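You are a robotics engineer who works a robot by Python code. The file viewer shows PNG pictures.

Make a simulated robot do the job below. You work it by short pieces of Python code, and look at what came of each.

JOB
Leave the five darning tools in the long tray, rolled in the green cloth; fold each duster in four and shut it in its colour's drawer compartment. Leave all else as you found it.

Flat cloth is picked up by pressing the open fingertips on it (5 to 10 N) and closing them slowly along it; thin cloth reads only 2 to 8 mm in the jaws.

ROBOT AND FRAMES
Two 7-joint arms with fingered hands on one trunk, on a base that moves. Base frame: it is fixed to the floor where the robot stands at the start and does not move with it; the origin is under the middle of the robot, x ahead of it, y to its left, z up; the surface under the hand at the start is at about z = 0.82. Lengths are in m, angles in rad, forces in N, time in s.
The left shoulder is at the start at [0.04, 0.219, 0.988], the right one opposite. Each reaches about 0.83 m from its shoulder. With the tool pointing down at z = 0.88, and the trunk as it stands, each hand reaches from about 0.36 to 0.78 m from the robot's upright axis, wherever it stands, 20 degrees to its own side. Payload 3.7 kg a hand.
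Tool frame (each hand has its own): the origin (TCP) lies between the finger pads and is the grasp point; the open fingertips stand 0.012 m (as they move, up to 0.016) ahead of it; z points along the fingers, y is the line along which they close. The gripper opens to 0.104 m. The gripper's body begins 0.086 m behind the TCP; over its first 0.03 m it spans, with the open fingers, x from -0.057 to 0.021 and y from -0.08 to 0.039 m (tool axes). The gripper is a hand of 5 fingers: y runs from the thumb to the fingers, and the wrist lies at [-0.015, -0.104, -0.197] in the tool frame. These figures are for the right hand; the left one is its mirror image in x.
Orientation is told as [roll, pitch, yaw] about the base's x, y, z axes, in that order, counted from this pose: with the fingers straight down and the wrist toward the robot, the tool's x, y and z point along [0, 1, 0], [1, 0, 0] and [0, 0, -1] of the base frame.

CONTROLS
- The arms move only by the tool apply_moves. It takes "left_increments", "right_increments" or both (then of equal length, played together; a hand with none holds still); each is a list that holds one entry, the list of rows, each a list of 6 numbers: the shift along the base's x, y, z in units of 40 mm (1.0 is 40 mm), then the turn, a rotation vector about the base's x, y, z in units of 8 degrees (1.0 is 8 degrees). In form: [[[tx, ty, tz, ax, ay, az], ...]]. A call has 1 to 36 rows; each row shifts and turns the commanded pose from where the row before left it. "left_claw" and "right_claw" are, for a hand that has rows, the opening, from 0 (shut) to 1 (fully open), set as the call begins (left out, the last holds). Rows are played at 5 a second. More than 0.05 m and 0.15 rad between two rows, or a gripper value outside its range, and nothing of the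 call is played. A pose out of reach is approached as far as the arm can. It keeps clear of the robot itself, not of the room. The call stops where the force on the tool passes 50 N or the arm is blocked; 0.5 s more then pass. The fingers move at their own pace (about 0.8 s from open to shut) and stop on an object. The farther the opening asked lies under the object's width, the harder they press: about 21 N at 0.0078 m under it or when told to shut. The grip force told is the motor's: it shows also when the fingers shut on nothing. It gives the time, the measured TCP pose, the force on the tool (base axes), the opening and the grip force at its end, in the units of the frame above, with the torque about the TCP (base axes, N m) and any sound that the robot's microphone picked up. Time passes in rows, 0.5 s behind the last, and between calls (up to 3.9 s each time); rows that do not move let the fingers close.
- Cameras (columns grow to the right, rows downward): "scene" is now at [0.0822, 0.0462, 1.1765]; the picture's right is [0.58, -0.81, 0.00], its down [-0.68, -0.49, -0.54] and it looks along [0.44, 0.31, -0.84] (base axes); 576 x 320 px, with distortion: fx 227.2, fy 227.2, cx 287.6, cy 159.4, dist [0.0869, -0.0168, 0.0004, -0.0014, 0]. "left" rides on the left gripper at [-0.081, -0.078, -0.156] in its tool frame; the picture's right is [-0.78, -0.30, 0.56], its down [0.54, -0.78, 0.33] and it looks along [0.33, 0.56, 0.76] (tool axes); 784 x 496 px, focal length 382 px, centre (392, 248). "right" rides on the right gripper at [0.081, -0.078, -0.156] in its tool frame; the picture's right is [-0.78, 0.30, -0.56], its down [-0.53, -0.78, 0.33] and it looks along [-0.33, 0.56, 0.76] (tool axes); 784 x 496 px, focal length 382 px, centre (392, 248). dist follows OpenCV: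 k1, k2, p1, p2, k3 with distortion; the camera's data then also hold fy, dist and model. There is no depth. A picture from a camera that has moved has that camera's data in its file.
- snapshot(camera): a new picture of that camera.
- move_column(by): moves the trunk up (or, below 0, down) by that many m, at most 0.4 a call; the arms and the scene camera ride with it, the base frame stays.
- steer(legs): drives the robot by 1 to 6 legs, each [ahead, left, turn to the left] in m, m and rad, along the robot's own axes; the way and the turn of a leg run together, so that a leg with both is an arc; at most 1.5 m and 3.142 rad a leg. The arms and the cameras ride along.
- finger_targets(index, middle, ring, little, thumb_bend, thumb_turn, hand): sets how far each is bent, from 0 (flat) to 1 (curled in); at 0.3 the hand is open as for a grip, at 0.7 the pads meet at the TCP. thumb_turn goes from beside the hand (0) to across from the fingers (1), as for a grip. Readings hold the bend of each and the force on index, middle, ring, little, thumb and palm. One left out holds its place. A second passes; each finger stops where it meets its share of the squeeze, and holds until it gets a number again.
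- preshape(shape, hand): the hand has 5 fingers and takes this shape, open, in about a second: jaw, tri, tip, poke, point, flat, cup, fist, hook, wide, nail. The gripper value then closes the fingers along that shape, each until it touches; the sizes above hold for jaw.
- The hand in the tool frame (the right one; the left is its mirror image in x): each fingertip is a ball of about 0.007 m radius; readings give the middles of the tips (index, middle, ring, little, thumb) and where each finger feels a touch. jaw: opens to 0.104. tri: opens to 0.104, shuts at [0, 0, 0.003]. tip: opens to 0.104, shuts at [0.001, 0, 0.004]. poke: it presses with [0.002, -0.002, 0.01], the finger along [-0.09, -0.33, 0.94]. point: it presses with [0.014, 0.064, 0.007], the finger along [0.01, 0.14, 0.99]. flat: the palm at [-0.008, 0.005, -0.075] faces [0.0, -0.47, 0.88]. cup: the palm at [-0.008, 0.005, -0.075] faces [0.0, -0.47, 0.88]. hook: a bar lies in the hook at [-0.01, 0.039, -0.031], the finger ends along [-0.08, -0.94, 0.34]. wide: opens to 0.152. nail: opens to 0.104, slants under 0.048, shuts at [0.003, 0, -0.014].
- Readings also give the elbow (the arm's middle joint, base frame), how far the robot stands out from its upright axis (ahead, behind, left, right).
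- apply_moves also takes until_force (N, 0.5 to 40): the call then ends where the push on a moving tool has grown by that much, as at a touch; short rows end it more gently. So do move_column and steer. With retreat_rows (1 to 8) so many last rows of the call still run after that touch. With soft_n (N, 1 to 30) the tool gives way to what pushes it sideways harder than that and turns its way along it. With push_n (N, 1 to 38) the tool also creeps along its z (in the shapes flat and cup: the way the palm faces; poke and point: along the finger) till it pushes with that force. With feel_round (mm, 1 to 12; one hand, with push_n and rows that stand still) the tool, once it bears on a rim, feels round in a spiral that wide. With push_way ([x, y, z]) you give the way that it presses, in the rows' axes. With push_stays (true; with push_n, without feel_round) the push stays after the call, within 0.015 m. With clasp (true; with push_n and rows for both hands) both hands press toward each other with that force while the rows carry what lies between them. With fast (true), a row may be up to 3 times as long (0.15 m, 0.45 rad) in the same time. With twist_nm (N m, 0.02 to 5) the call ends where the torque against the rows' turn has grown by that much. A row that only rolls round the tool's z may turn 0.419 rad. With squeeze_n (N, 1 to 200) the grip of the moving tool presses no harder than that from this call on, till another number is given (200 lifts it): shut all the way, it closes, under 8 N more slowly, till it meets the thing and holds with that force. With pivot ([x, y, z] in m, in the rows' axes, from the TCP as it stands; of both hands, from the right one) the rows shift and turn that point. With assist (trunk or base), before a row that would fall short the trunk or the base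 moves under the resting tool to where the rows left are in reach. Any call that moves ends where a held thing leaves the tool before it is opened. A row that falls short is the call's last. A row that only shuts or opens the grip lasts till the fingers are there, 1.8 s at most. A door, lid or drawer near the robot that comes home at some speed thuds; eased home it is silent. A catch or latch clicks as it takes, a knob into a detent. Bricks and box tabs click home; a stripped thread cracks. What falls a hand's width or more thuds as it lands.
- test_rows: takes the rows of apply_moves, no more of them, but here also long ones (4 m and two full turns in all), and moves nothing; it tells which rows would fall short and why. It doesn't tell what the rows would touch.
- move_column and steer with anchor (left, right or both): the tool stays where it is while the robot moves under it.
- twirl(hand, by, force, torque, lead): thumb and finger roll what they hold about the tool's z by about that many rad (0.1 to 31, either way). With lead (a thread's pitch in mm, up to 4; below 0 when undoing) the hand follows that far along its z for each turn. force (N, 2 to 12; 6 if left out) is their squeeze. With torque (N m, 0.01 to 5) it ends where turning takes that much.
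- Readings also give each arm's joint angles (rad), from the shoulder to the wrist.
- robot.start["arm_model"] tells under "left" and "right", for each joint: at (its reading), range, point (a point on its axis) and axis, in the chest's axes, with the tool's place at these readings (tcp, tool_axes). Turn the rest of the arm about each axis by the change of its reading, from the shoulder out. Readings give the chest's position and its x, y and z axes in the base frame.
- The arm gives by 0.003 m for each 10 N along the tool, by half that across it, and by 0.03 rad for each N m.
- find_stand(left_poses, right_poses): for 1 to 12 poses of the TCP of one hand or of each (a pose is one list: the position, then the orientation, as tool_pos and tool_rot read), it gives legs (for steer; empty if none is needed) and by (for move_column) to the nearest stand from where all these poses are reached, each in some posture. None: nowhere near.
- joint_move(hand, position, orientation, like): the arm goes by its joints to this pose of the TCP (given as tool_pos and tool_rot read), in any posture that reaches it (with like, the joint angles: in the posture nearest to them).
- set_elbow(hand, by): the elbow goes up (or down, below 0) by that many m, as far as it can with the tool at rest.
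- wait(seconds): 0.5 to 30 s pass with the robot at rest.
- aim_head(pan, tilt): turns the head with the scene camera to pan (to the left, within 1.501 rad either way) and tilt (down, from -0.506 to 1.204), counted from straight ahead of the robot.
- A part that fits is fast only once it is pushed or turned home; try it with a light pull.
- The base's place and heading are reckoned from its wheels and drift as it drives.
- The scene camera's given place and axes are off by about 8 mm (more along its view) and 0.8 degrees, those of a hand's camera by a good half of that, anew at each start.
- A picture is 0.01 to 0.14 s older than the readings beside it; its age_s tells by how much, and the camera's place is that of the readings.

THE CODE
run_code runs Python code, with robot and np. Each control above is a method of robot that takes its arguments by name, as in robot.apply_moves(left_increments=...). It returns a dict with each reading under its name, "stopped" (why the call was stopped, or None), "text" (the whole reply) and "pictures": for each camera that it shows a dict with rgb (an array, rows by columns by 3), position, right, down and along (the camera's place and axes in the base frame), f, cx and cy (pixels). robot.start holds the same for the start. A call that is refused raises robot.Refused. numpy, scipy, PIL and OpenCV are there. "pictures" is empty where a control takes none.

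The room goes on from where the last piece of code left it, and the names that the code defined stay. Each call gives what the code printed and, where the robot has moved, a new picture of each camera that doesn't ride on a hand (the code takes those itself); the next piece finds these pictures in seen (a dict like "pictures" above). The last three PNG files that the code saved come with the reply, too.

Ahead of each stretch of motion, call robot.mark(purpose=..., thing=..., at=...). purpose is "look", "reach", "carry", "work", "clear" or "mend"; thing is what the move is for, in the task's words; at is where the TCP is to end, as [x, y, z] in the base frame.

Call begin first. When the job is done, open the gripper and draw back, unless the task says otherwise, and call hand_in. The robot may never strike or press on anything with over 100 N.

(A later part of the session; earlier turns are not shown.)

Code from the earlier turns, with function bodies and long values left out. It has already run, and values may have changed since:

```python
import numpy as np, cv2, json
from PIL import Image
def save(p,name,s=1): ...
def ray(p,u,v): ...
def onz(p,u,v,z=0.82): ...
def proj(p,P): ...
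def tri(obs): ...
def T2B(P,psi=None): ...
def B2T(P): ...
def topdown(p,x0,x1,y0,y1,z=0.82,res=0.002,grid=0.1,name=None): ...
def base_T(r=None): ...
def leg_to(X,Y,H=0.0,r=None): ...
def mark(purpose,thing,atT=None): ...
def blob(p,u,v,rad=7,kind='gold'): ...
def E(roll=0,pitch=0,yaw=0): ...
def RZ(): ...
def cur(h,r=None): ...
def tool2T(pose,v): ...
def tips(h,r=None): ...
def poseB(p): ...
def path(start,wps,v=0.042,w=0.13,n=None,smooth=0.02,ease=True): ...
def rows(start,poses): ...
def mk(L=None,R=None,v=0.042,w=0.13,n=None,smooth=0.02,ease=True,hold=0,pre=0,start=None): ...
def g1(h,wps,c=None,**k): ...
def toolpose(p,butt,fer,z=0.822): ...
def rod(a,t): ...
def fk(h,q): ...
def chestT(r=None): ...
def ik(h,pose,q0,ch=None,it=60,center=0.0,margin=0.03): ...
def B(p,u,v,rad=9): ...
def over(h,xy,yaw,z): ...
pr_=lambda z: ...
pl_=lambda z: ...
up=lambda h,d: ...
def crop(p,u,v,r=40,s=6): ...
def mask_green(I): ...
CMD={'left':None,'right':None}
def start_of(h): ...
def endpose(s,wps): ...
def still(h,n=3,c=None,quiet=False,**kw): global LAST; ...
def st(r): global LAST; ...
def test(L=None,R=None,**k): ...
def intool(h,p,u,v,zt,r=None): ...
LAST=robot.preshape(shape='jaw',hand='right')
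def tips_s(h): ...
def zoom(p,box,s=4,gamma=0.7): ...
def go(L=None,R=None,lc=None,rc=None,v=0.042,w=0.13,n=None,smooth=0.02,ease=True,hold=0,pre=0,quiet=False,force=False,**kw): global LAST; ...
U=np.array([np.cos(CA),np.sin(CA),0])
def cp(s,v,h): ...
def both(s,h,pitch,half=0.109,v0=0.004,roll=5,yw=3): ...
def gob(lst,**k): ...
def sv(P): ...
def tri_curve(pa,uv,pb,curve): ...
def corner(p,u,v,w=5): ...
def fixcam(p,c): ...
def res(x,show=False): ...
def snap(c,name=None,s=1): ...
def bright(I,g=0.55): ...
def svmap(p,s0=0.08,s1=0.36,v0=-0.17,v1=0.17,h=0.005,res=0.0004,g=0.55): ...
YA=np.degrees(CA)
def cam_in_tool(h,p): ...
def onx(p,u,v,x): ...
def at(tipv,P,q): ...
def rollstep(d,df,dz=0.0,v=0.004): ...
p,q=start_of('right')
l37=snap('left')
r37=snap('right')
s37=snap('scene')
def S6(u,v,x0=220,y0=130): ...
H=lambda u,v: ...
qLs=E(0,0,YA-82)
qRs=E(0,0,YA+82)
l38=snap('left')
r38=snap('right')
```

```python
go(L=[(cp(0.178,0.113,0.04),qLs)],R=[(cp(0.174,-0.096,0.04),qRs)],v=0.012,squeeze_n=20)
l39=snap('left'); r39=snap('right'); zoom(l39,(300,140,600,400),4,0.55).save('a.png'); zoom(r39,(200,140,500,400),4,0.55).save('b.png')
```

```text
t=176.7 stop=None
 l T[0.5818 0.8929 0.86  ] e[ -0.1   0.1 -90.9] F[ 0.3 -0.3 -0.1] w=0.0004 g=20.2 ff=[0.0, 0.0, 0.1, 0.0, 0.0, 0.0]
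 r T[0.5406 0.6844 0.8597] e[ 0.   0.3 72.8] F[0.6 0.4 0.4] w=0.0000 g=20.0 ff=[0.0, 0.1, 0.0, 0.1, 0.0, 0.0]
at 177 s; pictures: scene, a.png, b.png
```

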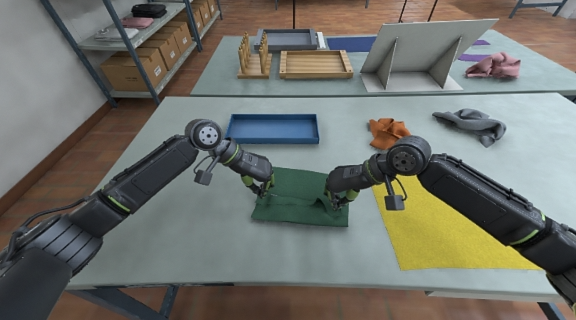

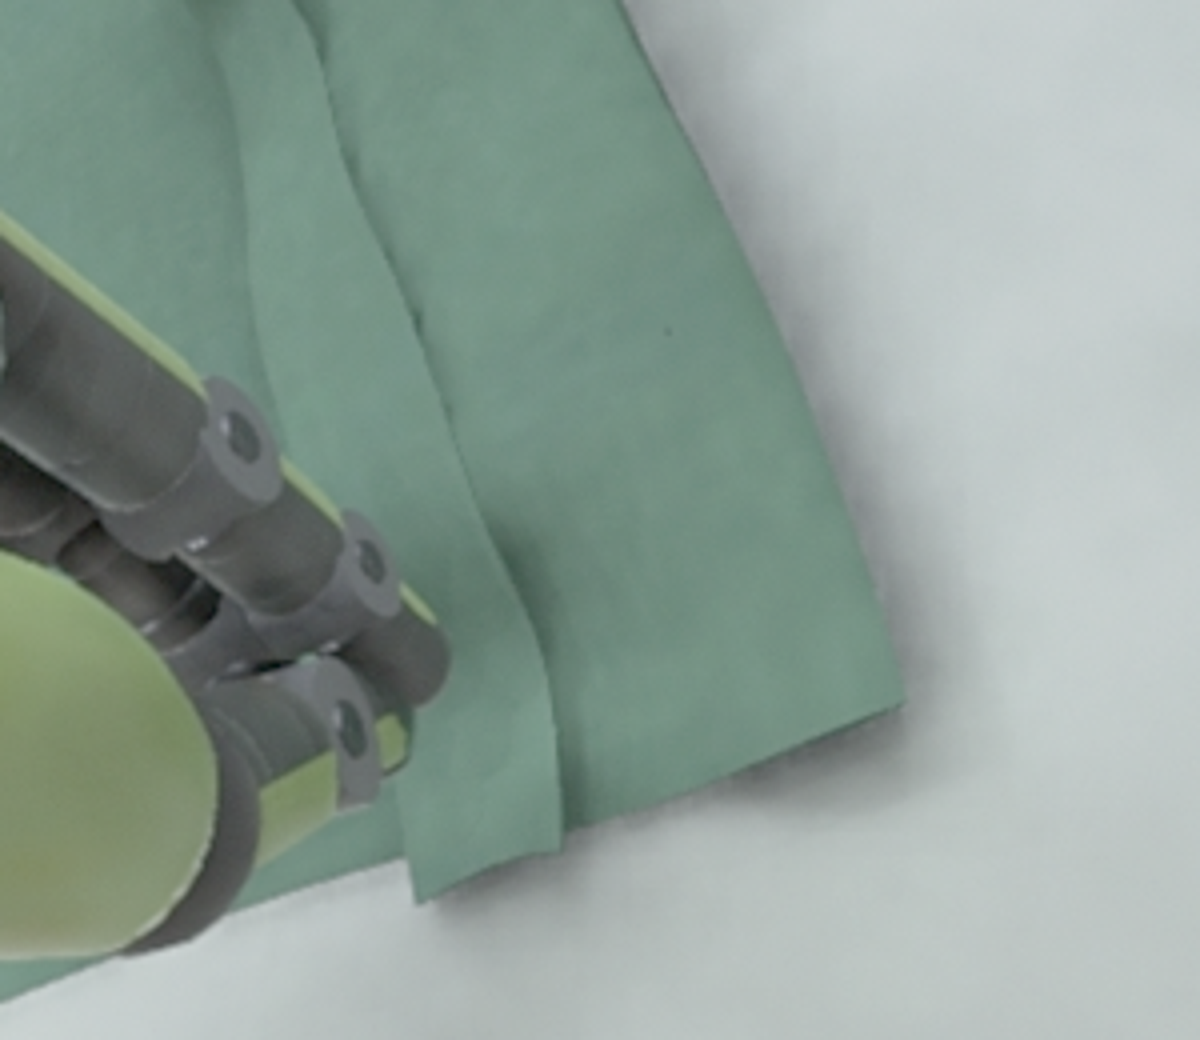

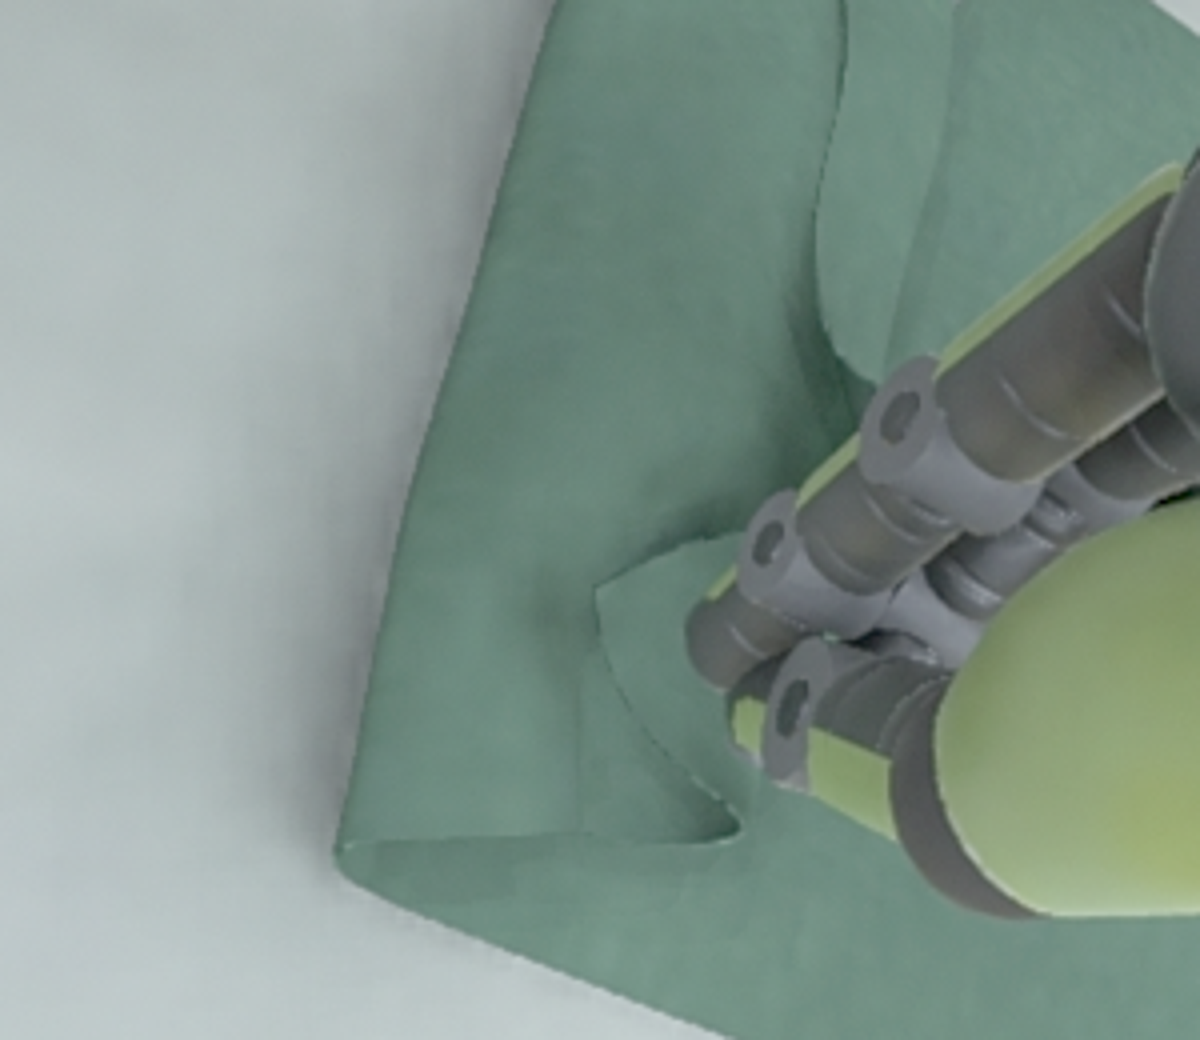

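```python
mark('mend','green cloth',cp(0.197,-0.099,0.015))
qLp=E(-2,-1,YA-4); qRp=E(2,-1,YA+4)
go(L=[(cp(0.195,0.118,0.045),E(-2,0,YA-40)),(cp(0.197,0.115,0.04),qLp)],R=[(cp(0.19,-0.10,0.045),E(2,0,YA+40)),(cp(0.193,-0.100,0.04),qRp)],lc=0.06,rc=0.06,quiet=True)
for h in('left','right'): LAST=robot.finger_targets(index=0.66,middle=0.66,ring=0.66,little=0.66,thumb_bend=0.46,hand=h)
print(LAST['left_fingertips'],LAST['right_fingertips'])
print([np.round(sv(x),3) for x in tips('left')[[0,1,4]]],[np.round(sv(x),3) for x in tips('right')[[0,1,4]]])
l40=snap('left'); r40=snap('right'); svmap(l40,h=0.008).save('a.png'); svmap(r40,h=0.008).save('b.png')
```

```text
[[-0.0062, 0.0123, 0.0043], [0.0111, 0.0117, 0.0042], [0.0265, 0.0123, -0.0004], [0.0422, 0.0157, -0.0117], [0.0026, -0.0383, 0.0029]] [[0.0056, 0.0118, 0.0044], [-0.0112, 0.0117, 0.0042], [-0.0276, 0.0125, 0.0008], [-0.043, 0.0155, -0.0124], [-0.0035, -0.0381, 0.0029]]
[array([0.21 , 0.109, 0.034]), array([0.211, 0.126, 0.034]), array([0.16 , 0.121, 0.035])] [array([ 0.205, -0.093,  0.035]), array([ 0.206, -0.11 ,  0.035]), array([ 0.156, -0.106,  0.036])]
at 182 s; pictures: scene, a.png, b.png
```

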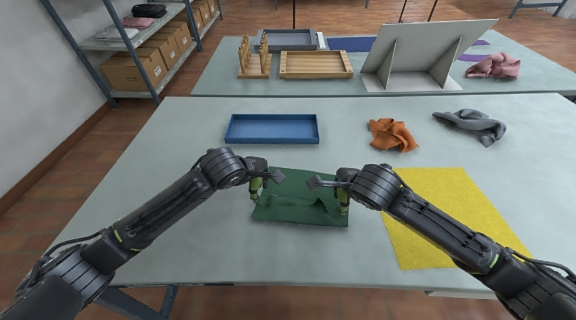

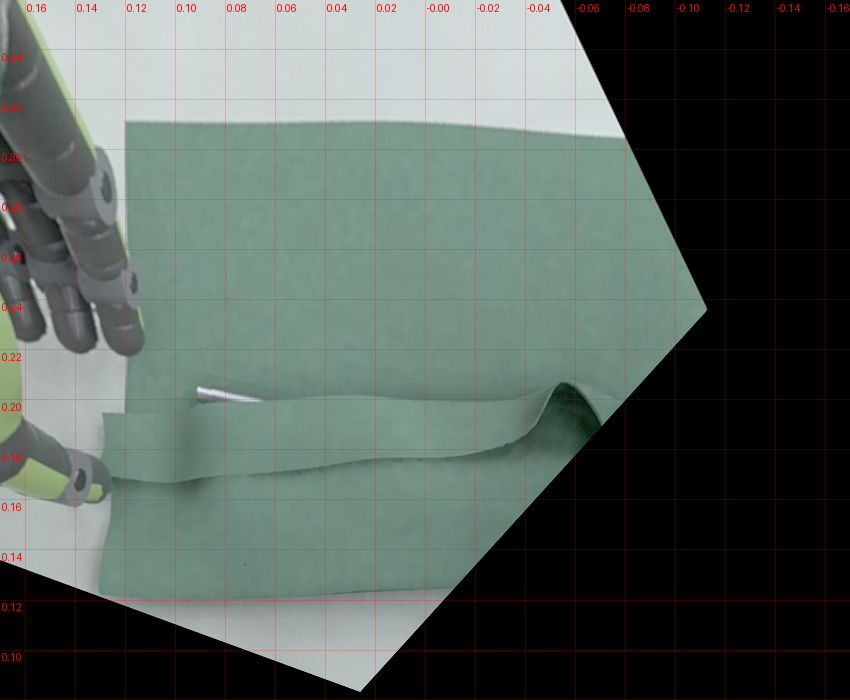

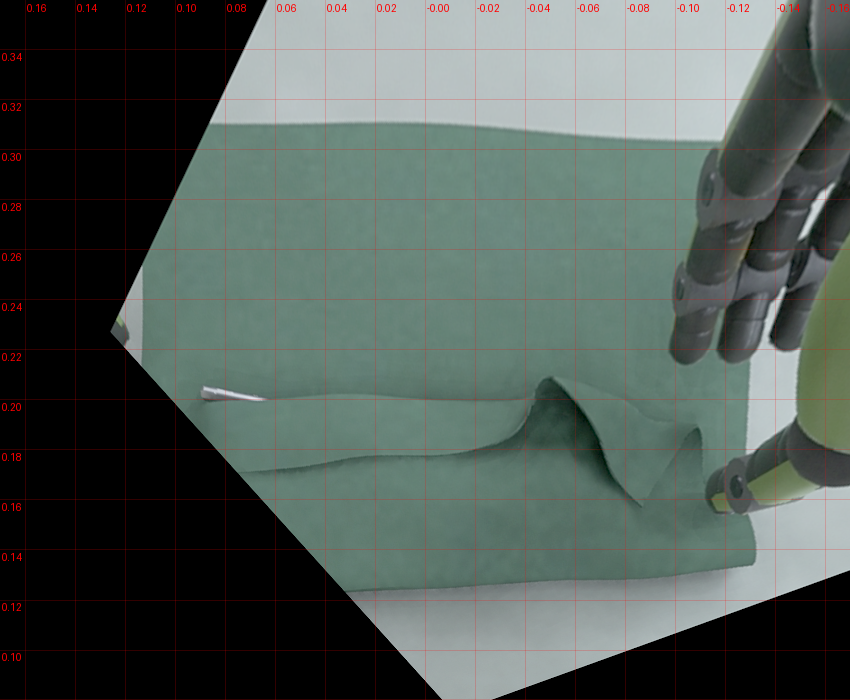

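```python
go(L=[(cp(0.193,0.111,0.0155),qLp)],R=[(cp(0.191,-0.094,0.0155),qRp)],v=0.01,quiet=True)
mark('work','green cloth',cp(0.191,-0.094,0.014))
still('both',4,push_n=5)
print([np.round(sv(x),4) for x in tips('left')[[0,1,4]]],[np.round(sv(x),4) for x in tips('right')[[0,1,4]]])
for h in('left','right'): st(robot.finger_targets(thumb_bend=0.76,hand=h))
print([np.round(sv(x),4) for x in tips('left')[[0,1,4]]],[np.round(sv(x),4) for x in tips('right')[[0,1,4]]],LAST['left_bend'],LAST['right_bend'])
l41=snap('left'); r41=snap('right'); zoom(l41,(300,140,600,400),4,0.55).save('a.png'); zoom(r41,(200,140,500,400),4,0.55).save('b.png')
```

```text
t=184.3 stop=None
 l T[0.5942 0.8886 0.8321] e[ -2.3  -0.9 -13.1] F[ 0.2 -0.   3.1] w=0.0364 g=0.0 ff=[0.0, 0.1, 0.1, 0.0, 0.1, 0.0]
 r T[0.5588 0.6851 0.8323] e[ 2.3 -0.7 -5. ] F[0.5 0.2 2.6] w=0.0375 g=0.0 ff=[0.1, 0.1, 0.1, 0.0, 0.0, 0.0]
[array([0.2059, 0.1051, 0.0082]), array([0.2065, 0.1224, 0.0076]), array([0.1552, 0.1186, 0.0091])] [array([ 0.2023, -0.0876,  0.0083]), array([ 0.2034, -0.1043,  0.0078]), array([ 0.1524, -0.1004,  0.008 ])]
t=185.4 stop=None
 l T[0.5941 0.8882 0.8319] e[ -2.3  -1.  -13.2] F[-0.7  0.   5.8] w=0.0019 g=0.5 ff=[0.0, 0.3, 0.1, 0.0, 0.1, 0.1]
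 r T[0.5588 0.6851 0.8323] e[ 2.3 -0.7 -5. ] F[0.2 0.3 5.8] w=0.0373 g=0.0 ff=[0.0, 0.0, 0.0, 0.0, 0.0, 0.0]
t=186.6 stop=None
 l T[0.5943 0.8882 0.832 ] e[ -2.3  -1.3 -13.2] F[-0.7  0.1  4.6] w=0.0019 g=0.3 ff=[0.0, 1.8, 0.0, 0.0, 0.0, 0.0]
 r T[0.559  0.6846 0.8313] e[ 2.2 -1.  -4.9] F[-0.7 -0.   5.8] w=0.0025 g=0.0 ff=[0.1, 0.0, 0.1, 0.1, 0.0, 0.0]
[array([0.2075, 0.1044, 0.0089]), array([0.2068, 0.122 , 0.0076]), array([0.1919, 0.1112, 0.0112])] [array([ 0.205 , -0.0875,  0.0083]), array([ 0.2037, -0.1048,  0.0069]), array([ 0.1879, -0.0934,  0.0106])] [0.64, 0.66, 0.66, 0.66, 0.73, 1.0] [0.65, 0.67, 0.66, 0.66, 0.75, 1.0]
at 187 s; pictures: scene, a.png, b.png
```

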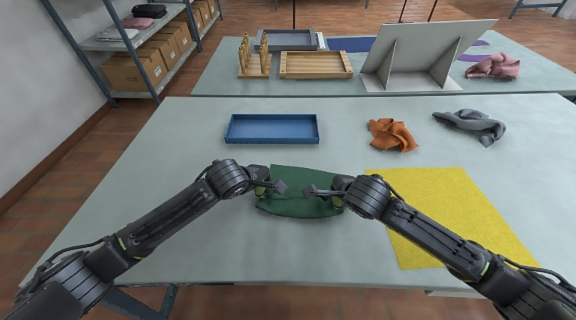

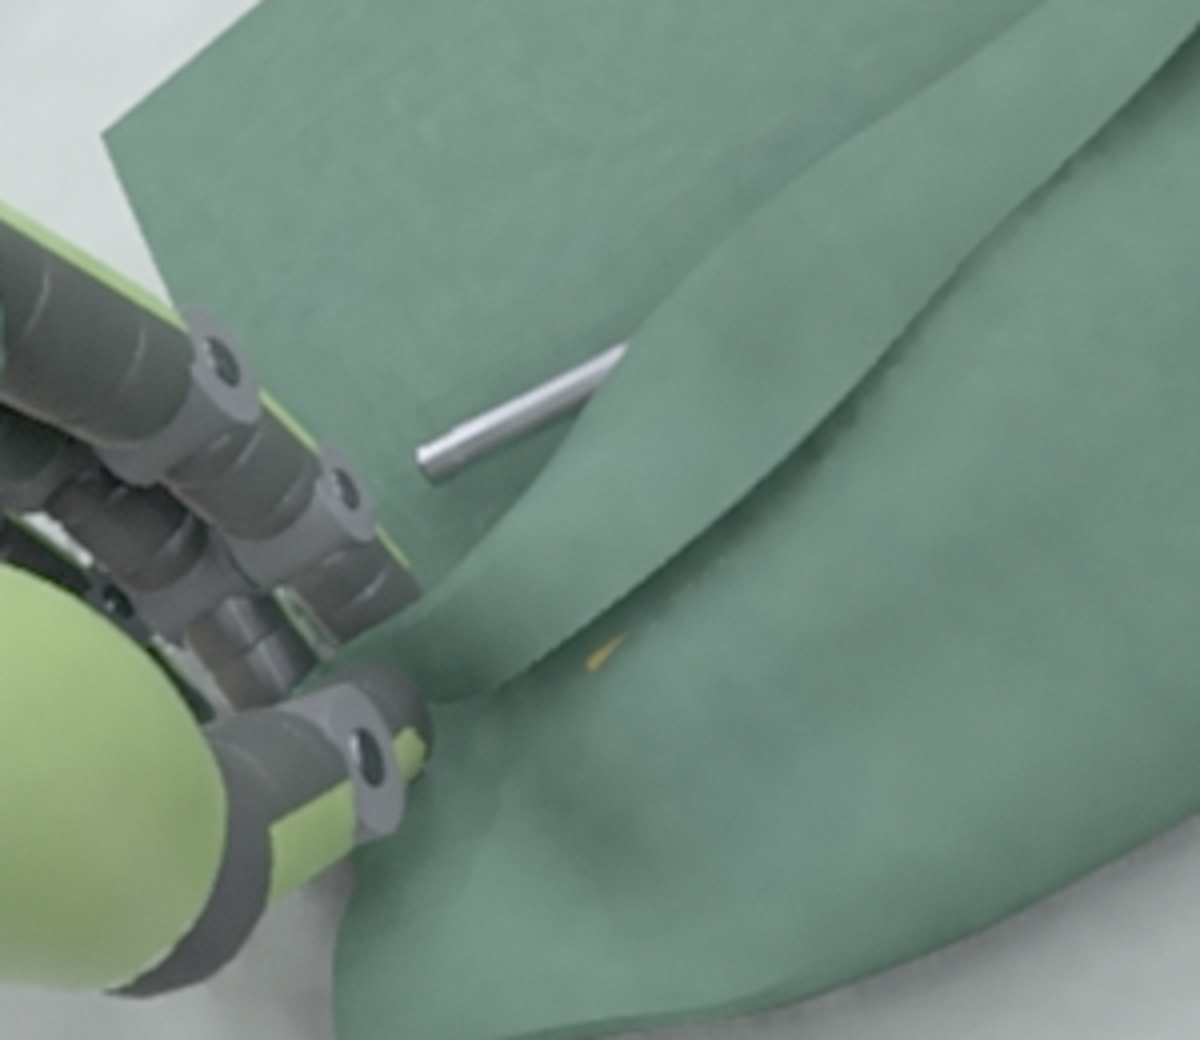

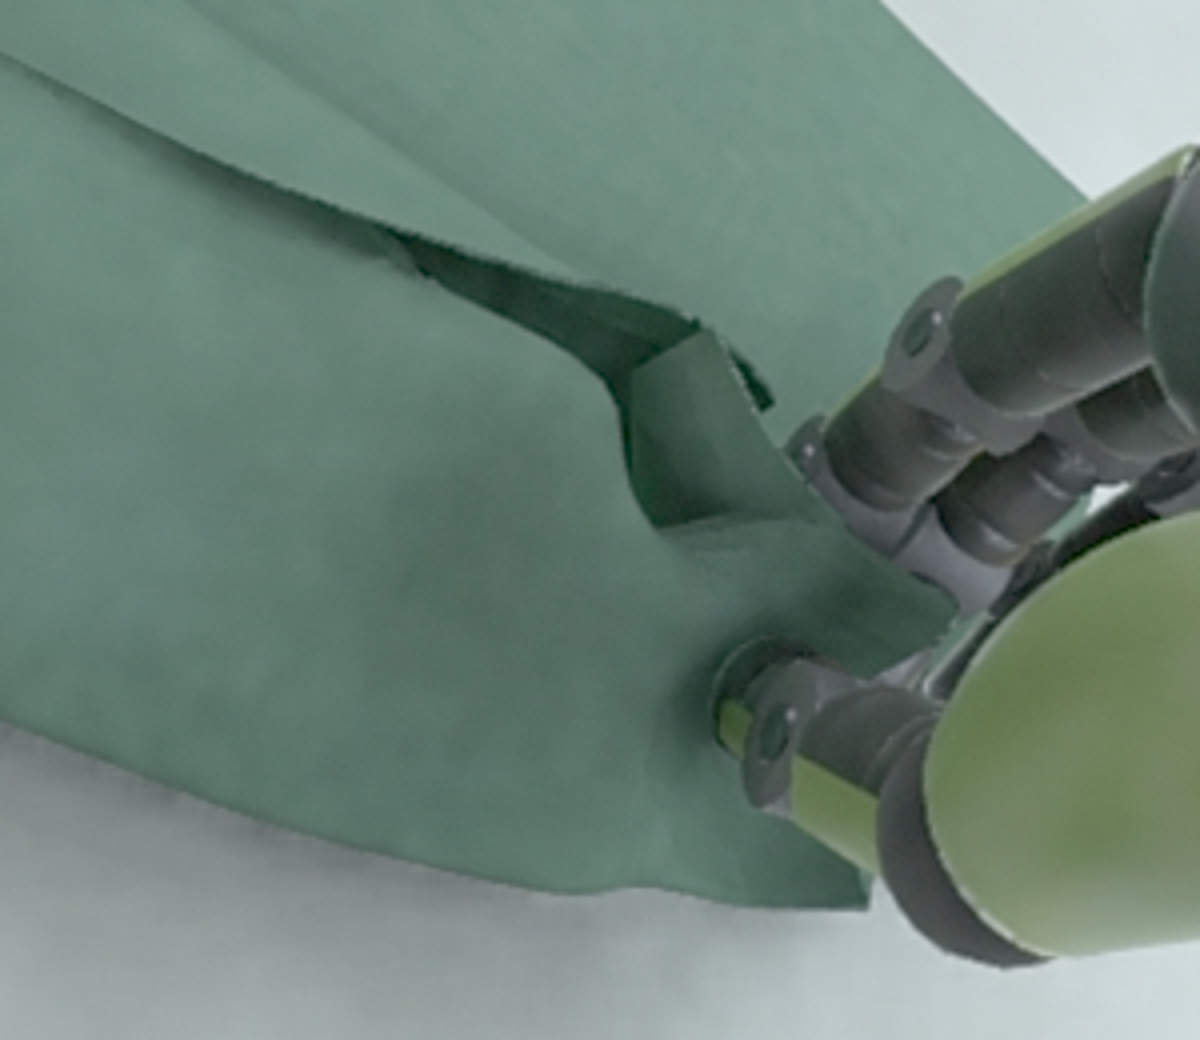

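```python
CMD['left']=CMD['right']=None
still('both',3,c=0,squeeze_n=20,quiet=True)
mark('work','green cloth',cp(0.186,-0.094,0.048))
go(L=[(cp(0.187,0.111,0.048),qLp)],R=[(cp(0.186,-0.094,0.048),qRp)],v=0.012)
l42=snap('left'); r42=snap('right'); bright(Image.fromarray(l42['rgb']),0.6).save('a.png'); bright(Image.fromarray(r42['rgb']),0.55).save('b.png'); s42=snap('scene'); zoom(s42,(220,130,400,260),6,0.6).save('c.png')
```

```text
t=189.5 stop=None
 l T[0.5876 0.8886 0.8667] e[ -1.8  -0.8 -13.1] F[-0.1  0.2  0. ] w=0.0000 g=20.4 ff=[0.0, 0.0, 0.0, 0.0, 0.1, 0.0]
 r T[0.5514 0.6874 0.8642] e[ 1.8 -0.9 -5. ] F[ 0.2  0.1 -0.4] w=0.0000 g=19.7 ff=[0.0, 0.0, 0.0, 0.0, 0.1, 0.0]
at 190 s; pictures: scene, a.png, b.png, c.png
```

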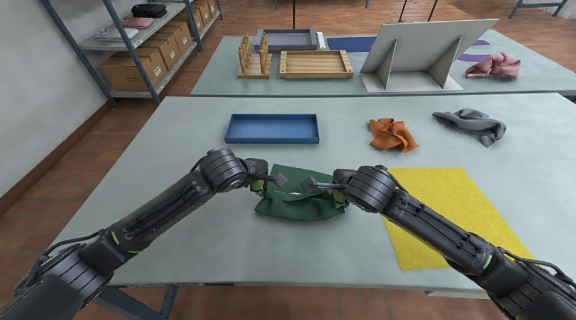

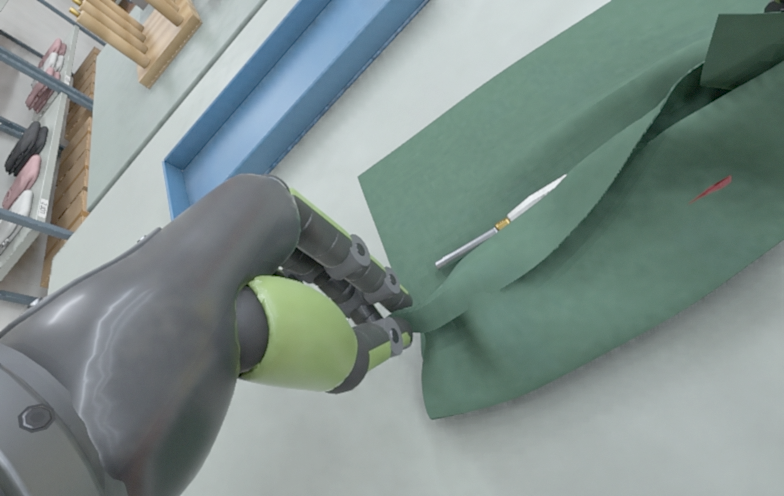

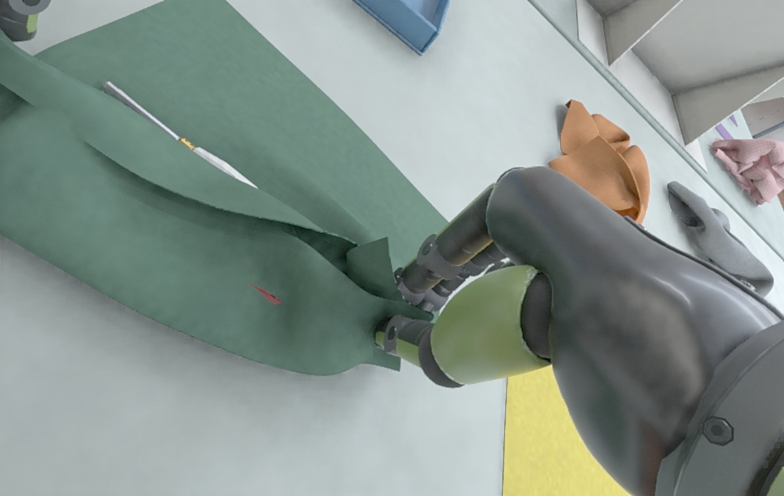

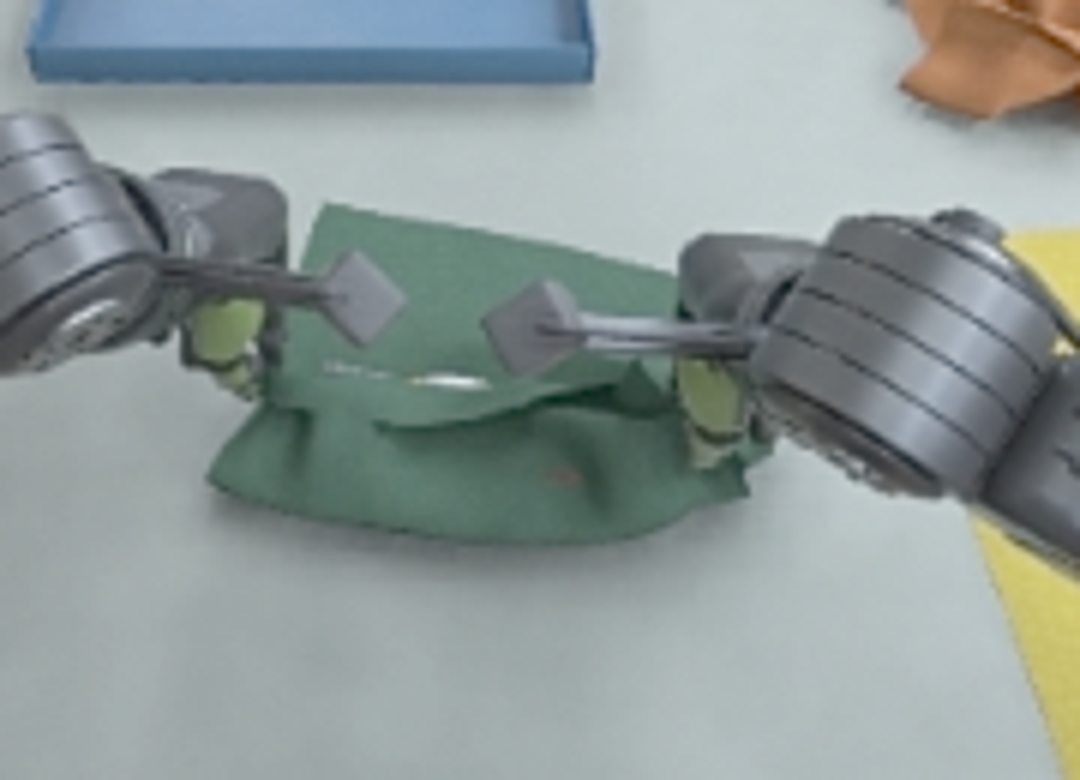

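```python
zoom(l42,(520,0,784,220),4,0.55).save('a.png'); zoom(r42,(220,120,520,400),4,0.5).save('b.png')
print('far',sv(B2T(onz(l42,358,177,0.8215))),'white tip',sv(B2T(tri([(l42,438,264),(r42,107,85)])[0])),'wf',sv(B2T(tri([(l42,503,223),(r42,187,144)])[0])),'red',sv(B2T(tri([(l42,728,181),(r42,277,300)])[0])))
```

```text
far [0.3292 0.11   0.0015] white tip [ 0.2232  0.0882 -0.0035] wf [ 0.2208  0.0417 -0.0025] red [ 0.1686 -0.0436  0.0083]
at 190 s; pictures: a.png, b.png
```

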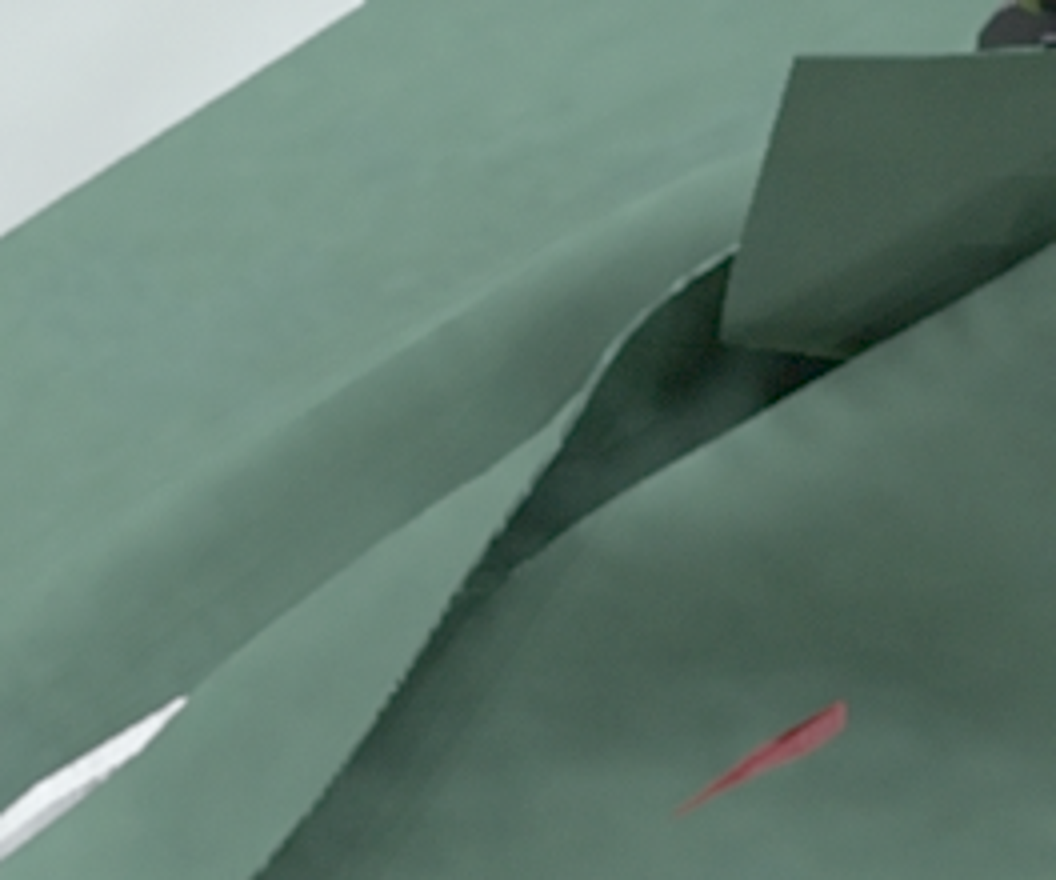

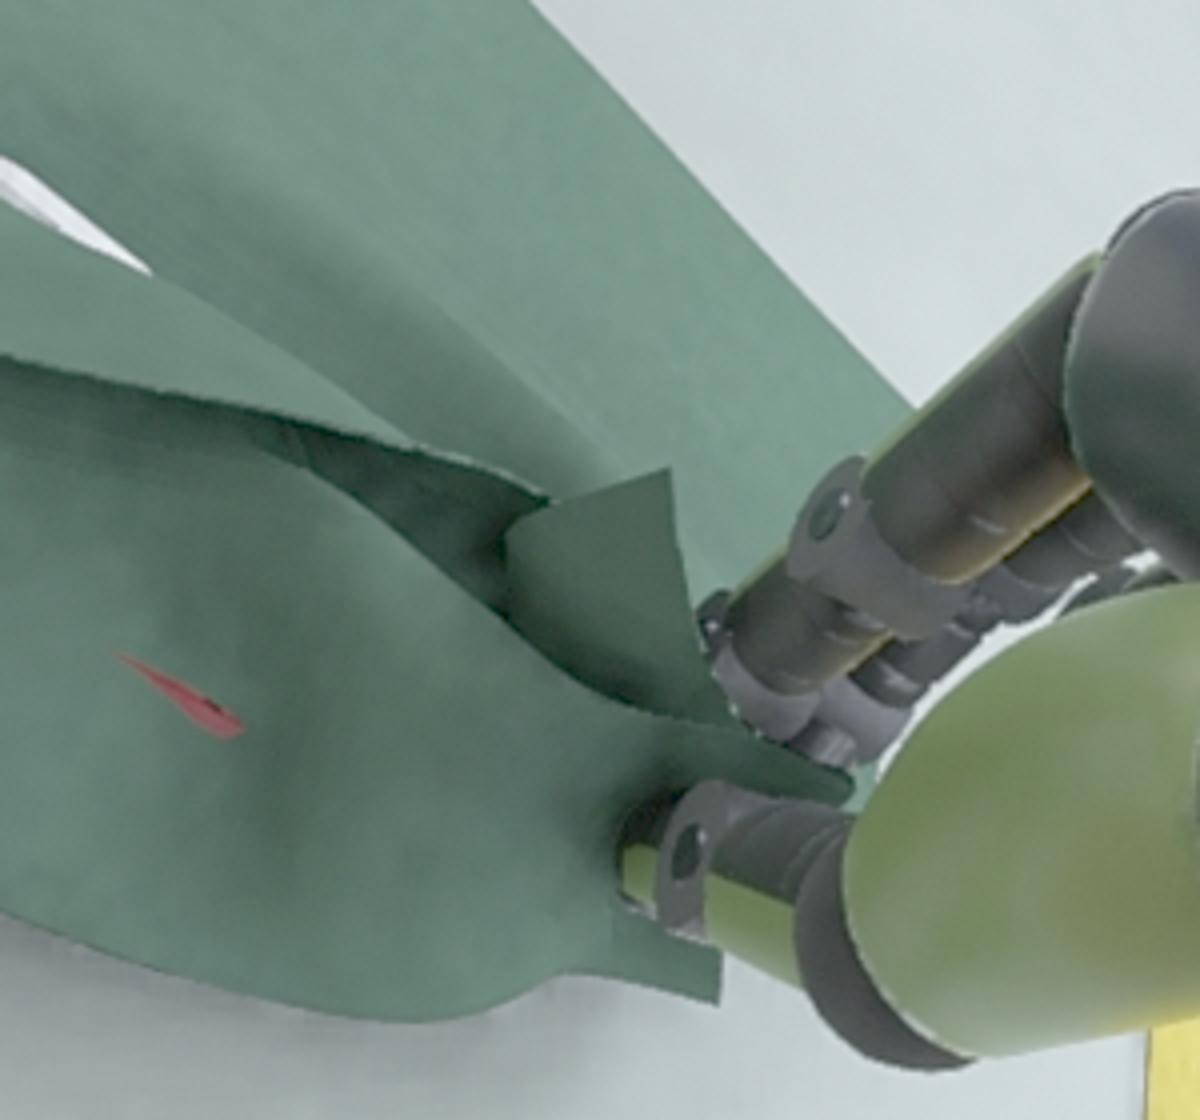

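```python
mark('mend','green cloth',cp(0.185,-0.105,0.07))
go(R=[(cp(0.19,-0.104,0.022),qRp)],L=[(cp(0.170,0.116,0.06),qLp)],v=0.012,quiet=True)
go(R=[(cp(0.188,-0.106,0.03),qRp),(cp(0.185,-0.106,0.075),qRp)],rc=0.3,pre=2,v=0.014)
l43=snap('left'); r43=snap('right'); bright(Image.fromarray(l43['rgb']),0.6).save('a.png'); zoom(r43,(100,100,520,460),3,0.5).save('b.png'); s43=snap('scene'); zoom(s43,(220,130,400,260),6,0.6).save('c.png')
```

```text
t=194.2 stop=None
 l T[0.5708 0.8964 0.8761] e[ -1.8  -0.7 -13.1] F[ 0.3  0.7 -0.4] w=0.0000 g=20.0 ff=[0.0, 0.0, 0.0, 0.0, 0.1, 0.0]
 r T[0.5501 0.6765 0.892 ] e[ 1.7 -0.7 -4.9] F[0.2 0.  0.7] w=0.0327 g=0.1 ff=[0.0, 0.1, 0.1, 0.0, 0.1, 0.0]
at 194 s; pictures: scene, a.png, b.png, c.png
```

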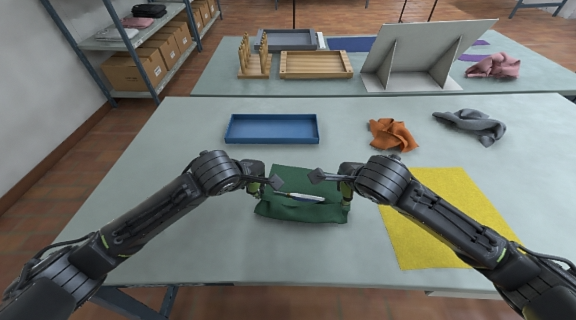

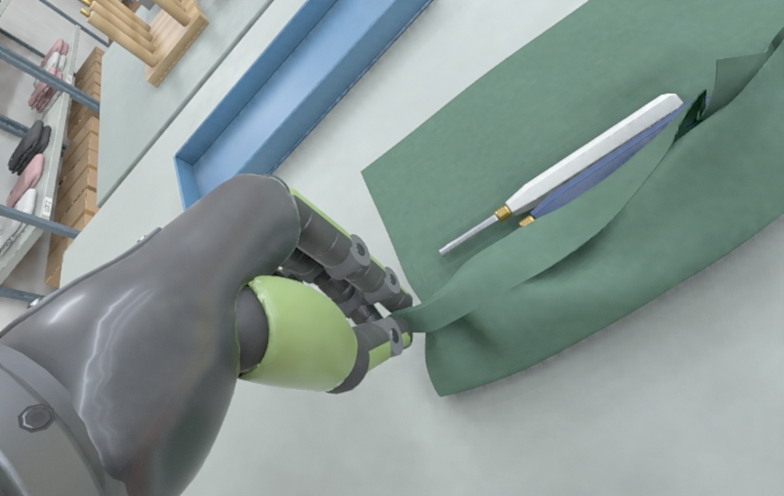

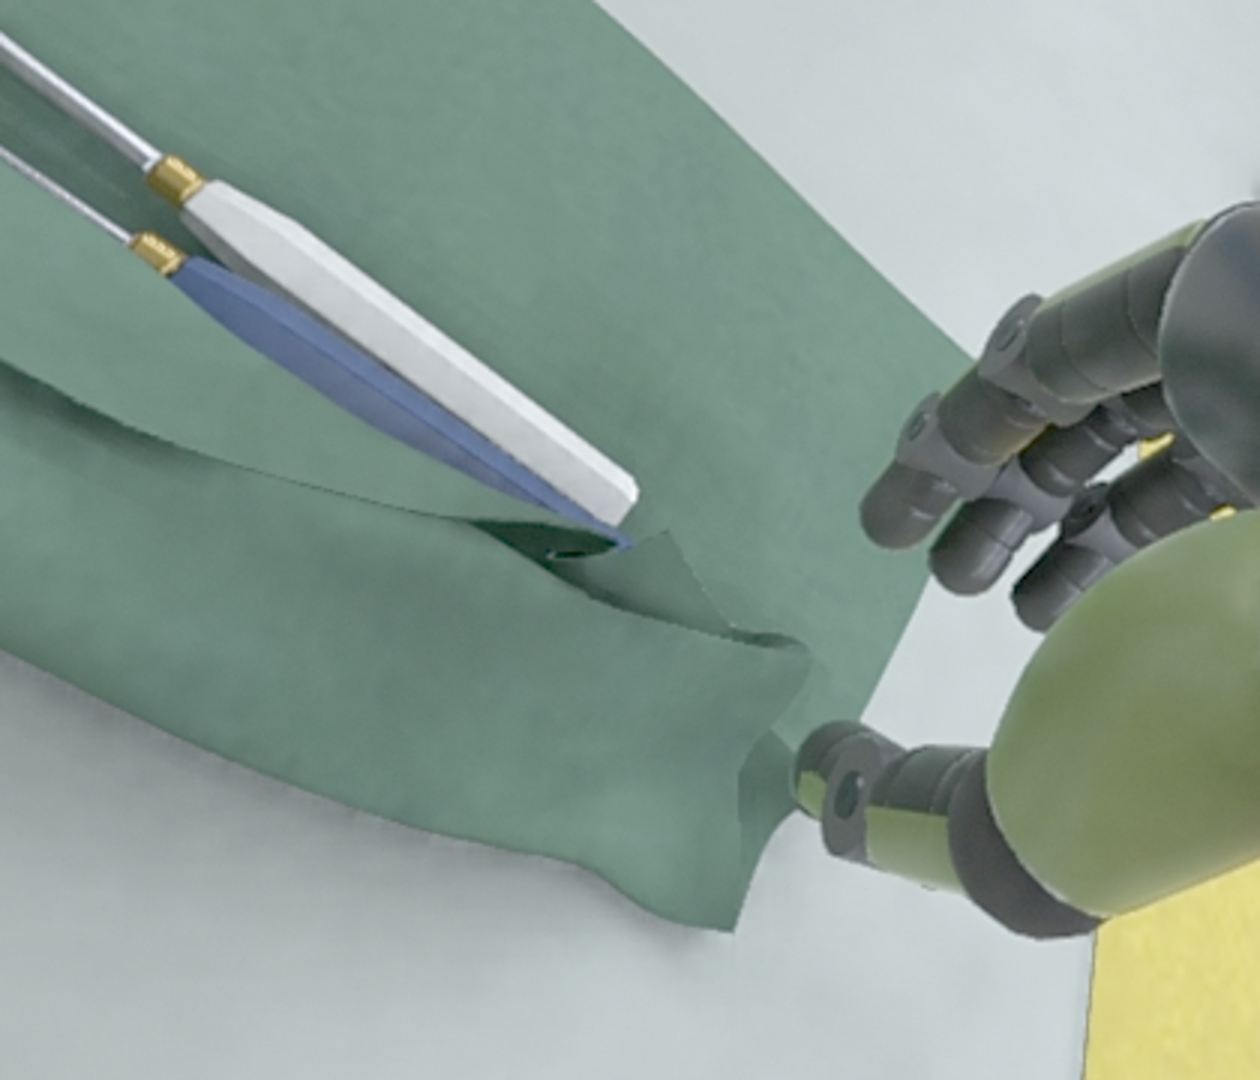

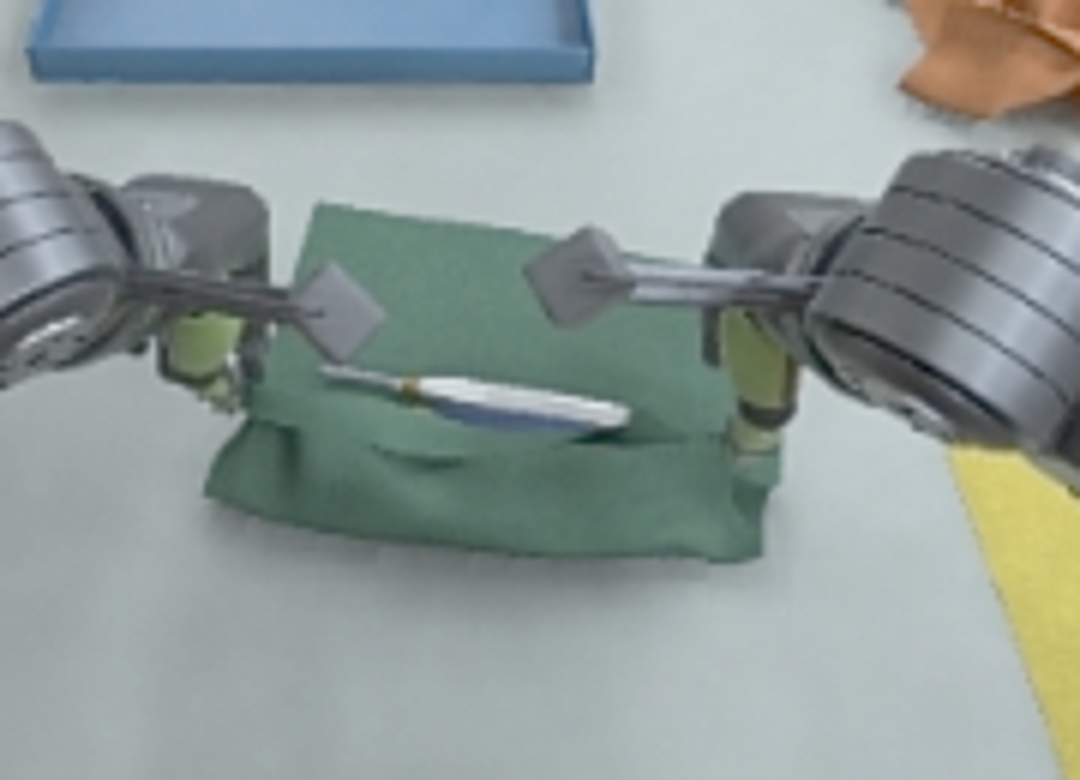

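```python
Z3=lambda u,v,x0=100,y0=100,s=3:(x0+(u+.5)/s-.5,y0+(v+.5)/s-.5)
for k,o in dict(corner=[(l43,716,59),(r43,*Z3(667,530))],fold=[(l43,768,56),(r43,*Z3(733,628))],ridgeEnd=[(r43,*Z3(805,645)),(s43,*S6(735,433))],rearR=[(r43,*Z3(734,932)),(s43,*S6(762,556))],wb=[(l43,677,100),(r43,*Z3(625,500))],wf=[(l43,503,213),(r43,*Z3(177,178))],bf=[(l43,527,222),(r43,*Z3(157,253))]).items():
    X,e=tri(o); print(k,sv(B2T(X)),e)
print('far',sv(B2T(onz(l43,361,172,0.8215))),sv(B2T(onz(l43,585,1,0.8215))),sv(B2T(onz(r43,*Z3(930,575),0.8215))),sv(B2T(onz(r43,*Z3(970,355),0.8215))))
X,e=tri_curve(s43,S6(680,441),r43,[Z3(560,575),Z3(640,615),Z3(733,645),Z3(805,645)]); print(sv(X),e)
X,e=tri_curve(l43,(745,82),r43,[Z3(560,575),Z3(640,615),Z3(733,645),Z3(805,645)]); print(sv(X),e)
svmap(r43,h=0.02).save('a.png')
```

```text
corner [ 0.1937 -0.0676  0.0401] [0.0002, 0.0002]
fold [ 0.1949 -0.0946  0.0163] [0.0009, 0.0009]
ridgeEnd [ 0.196  -0.1064  0.0303] [0.0014, 0.0014]
rearR [ 0.1434 -0.1194  0.0215] [0.0001, 0.0001]
wb [ 0.2099 -0.0633  0.0064] [0.0014, 0.0014]
wf [0.2146 0.0418 0.005 ] [0.0004, 0.0004]
bf [0.1992 0.0341 0.006 ] [0.0001, 0.0001]
far [0.3308 0.1137 0.0015] [ 0.3178 -0.0863  0.0015] [ 0.245  -0.1391  0.0015] [ 0.3136 -0.1252  0.0015]
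[ 0.176  -0.0809  0.0491] 0.0
[ 0.1668 -0.0531  0.0591] 0.0
at 194 s; pictures: a.png
```

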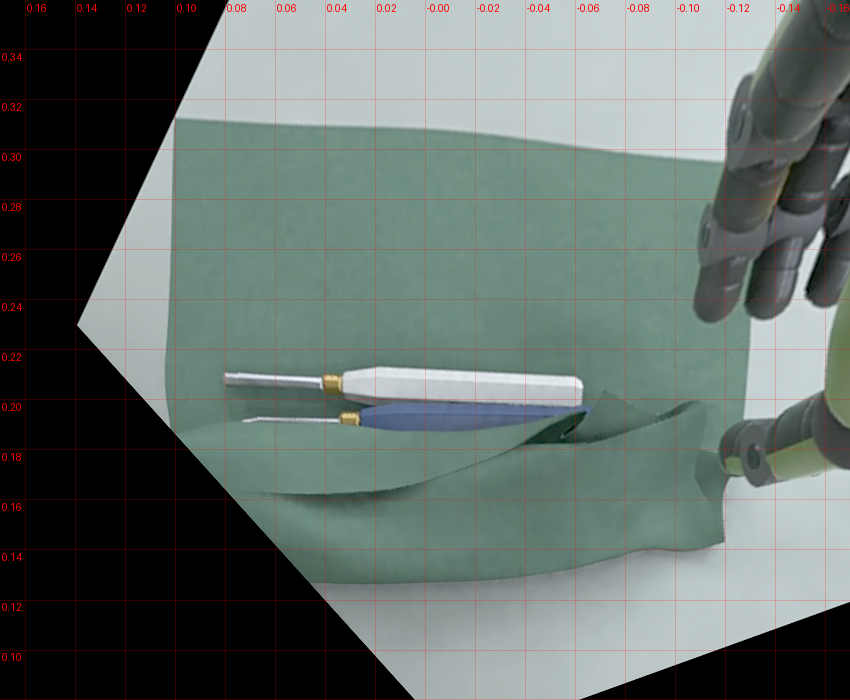

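```python
mark('reach','green cloth',cp(0.189,-0.089,0.022))
go(R=[(cp(0.189,-0.090,0.055),qRp),(cp(0.189,-0.089,0.0215),qRp)],rc=0.34,v=0.014,quiet=True)
still('right',4,c=0,squeeze_n=20)
mark('work','green cloth',cp(0.165,-0.095,0.075))
go(R=[(cp(0.168,-0.096,0.075),E(4,0,YA+2))],L=[(cp(0.168,0.112,0.075),E(-4,0,YA-6))],v=0.014)
l44=snap('left'); r44=snap('right'); bright(Image.fromarray(l44['rgb']),0.6).save('a.png'); bright(Image.fromarray(r44['rgb']),0.55).save('b.png'); s44=snap('scene'); zoom(s44,(220,130,400,260),6,0.6).save('c.png')
```

```text
t=198.0 stop=None
 l T[0.5709 0.8965 0.8761] e[ -1.8  -0.7 -13.1] F[-0.2 -0.  -0.3] w=0.0000 g=20.7 ff=[0.0, 0.1, 0.0, 0.1, 0.0, 0.0]
 r T[0.5552 0.6921 0.838 ] e[ 1.7 -0.7 -4.9] F[-0.1 -0.   0.4] w=0.0000 g=19.9 ff=[0.0, 0.0, 0.0, 0.0, 0.0, 0.1]
t=200.1 stop=None
 l T[0.5694 0.8916 0.8919] e[ -4.   -0.1 -15.1] F[ 0.   0.8 -0.5] w=0.0000 g=20.0 ff=[0.1, 0.0, 0.0, 0.1, 0.1, 0.0]
 r T[0.5336 0.6882 0.8914] e[ 3.6  0.5 -6.8] F[ 0.2  0.  -0.8] w=0.0000 g=19.9 ff=[0.0, 0.0, 0.0, 0.0, 0.0, 0.0]
at 200 s; pictures: scene, a.png, b.png, c.png
```

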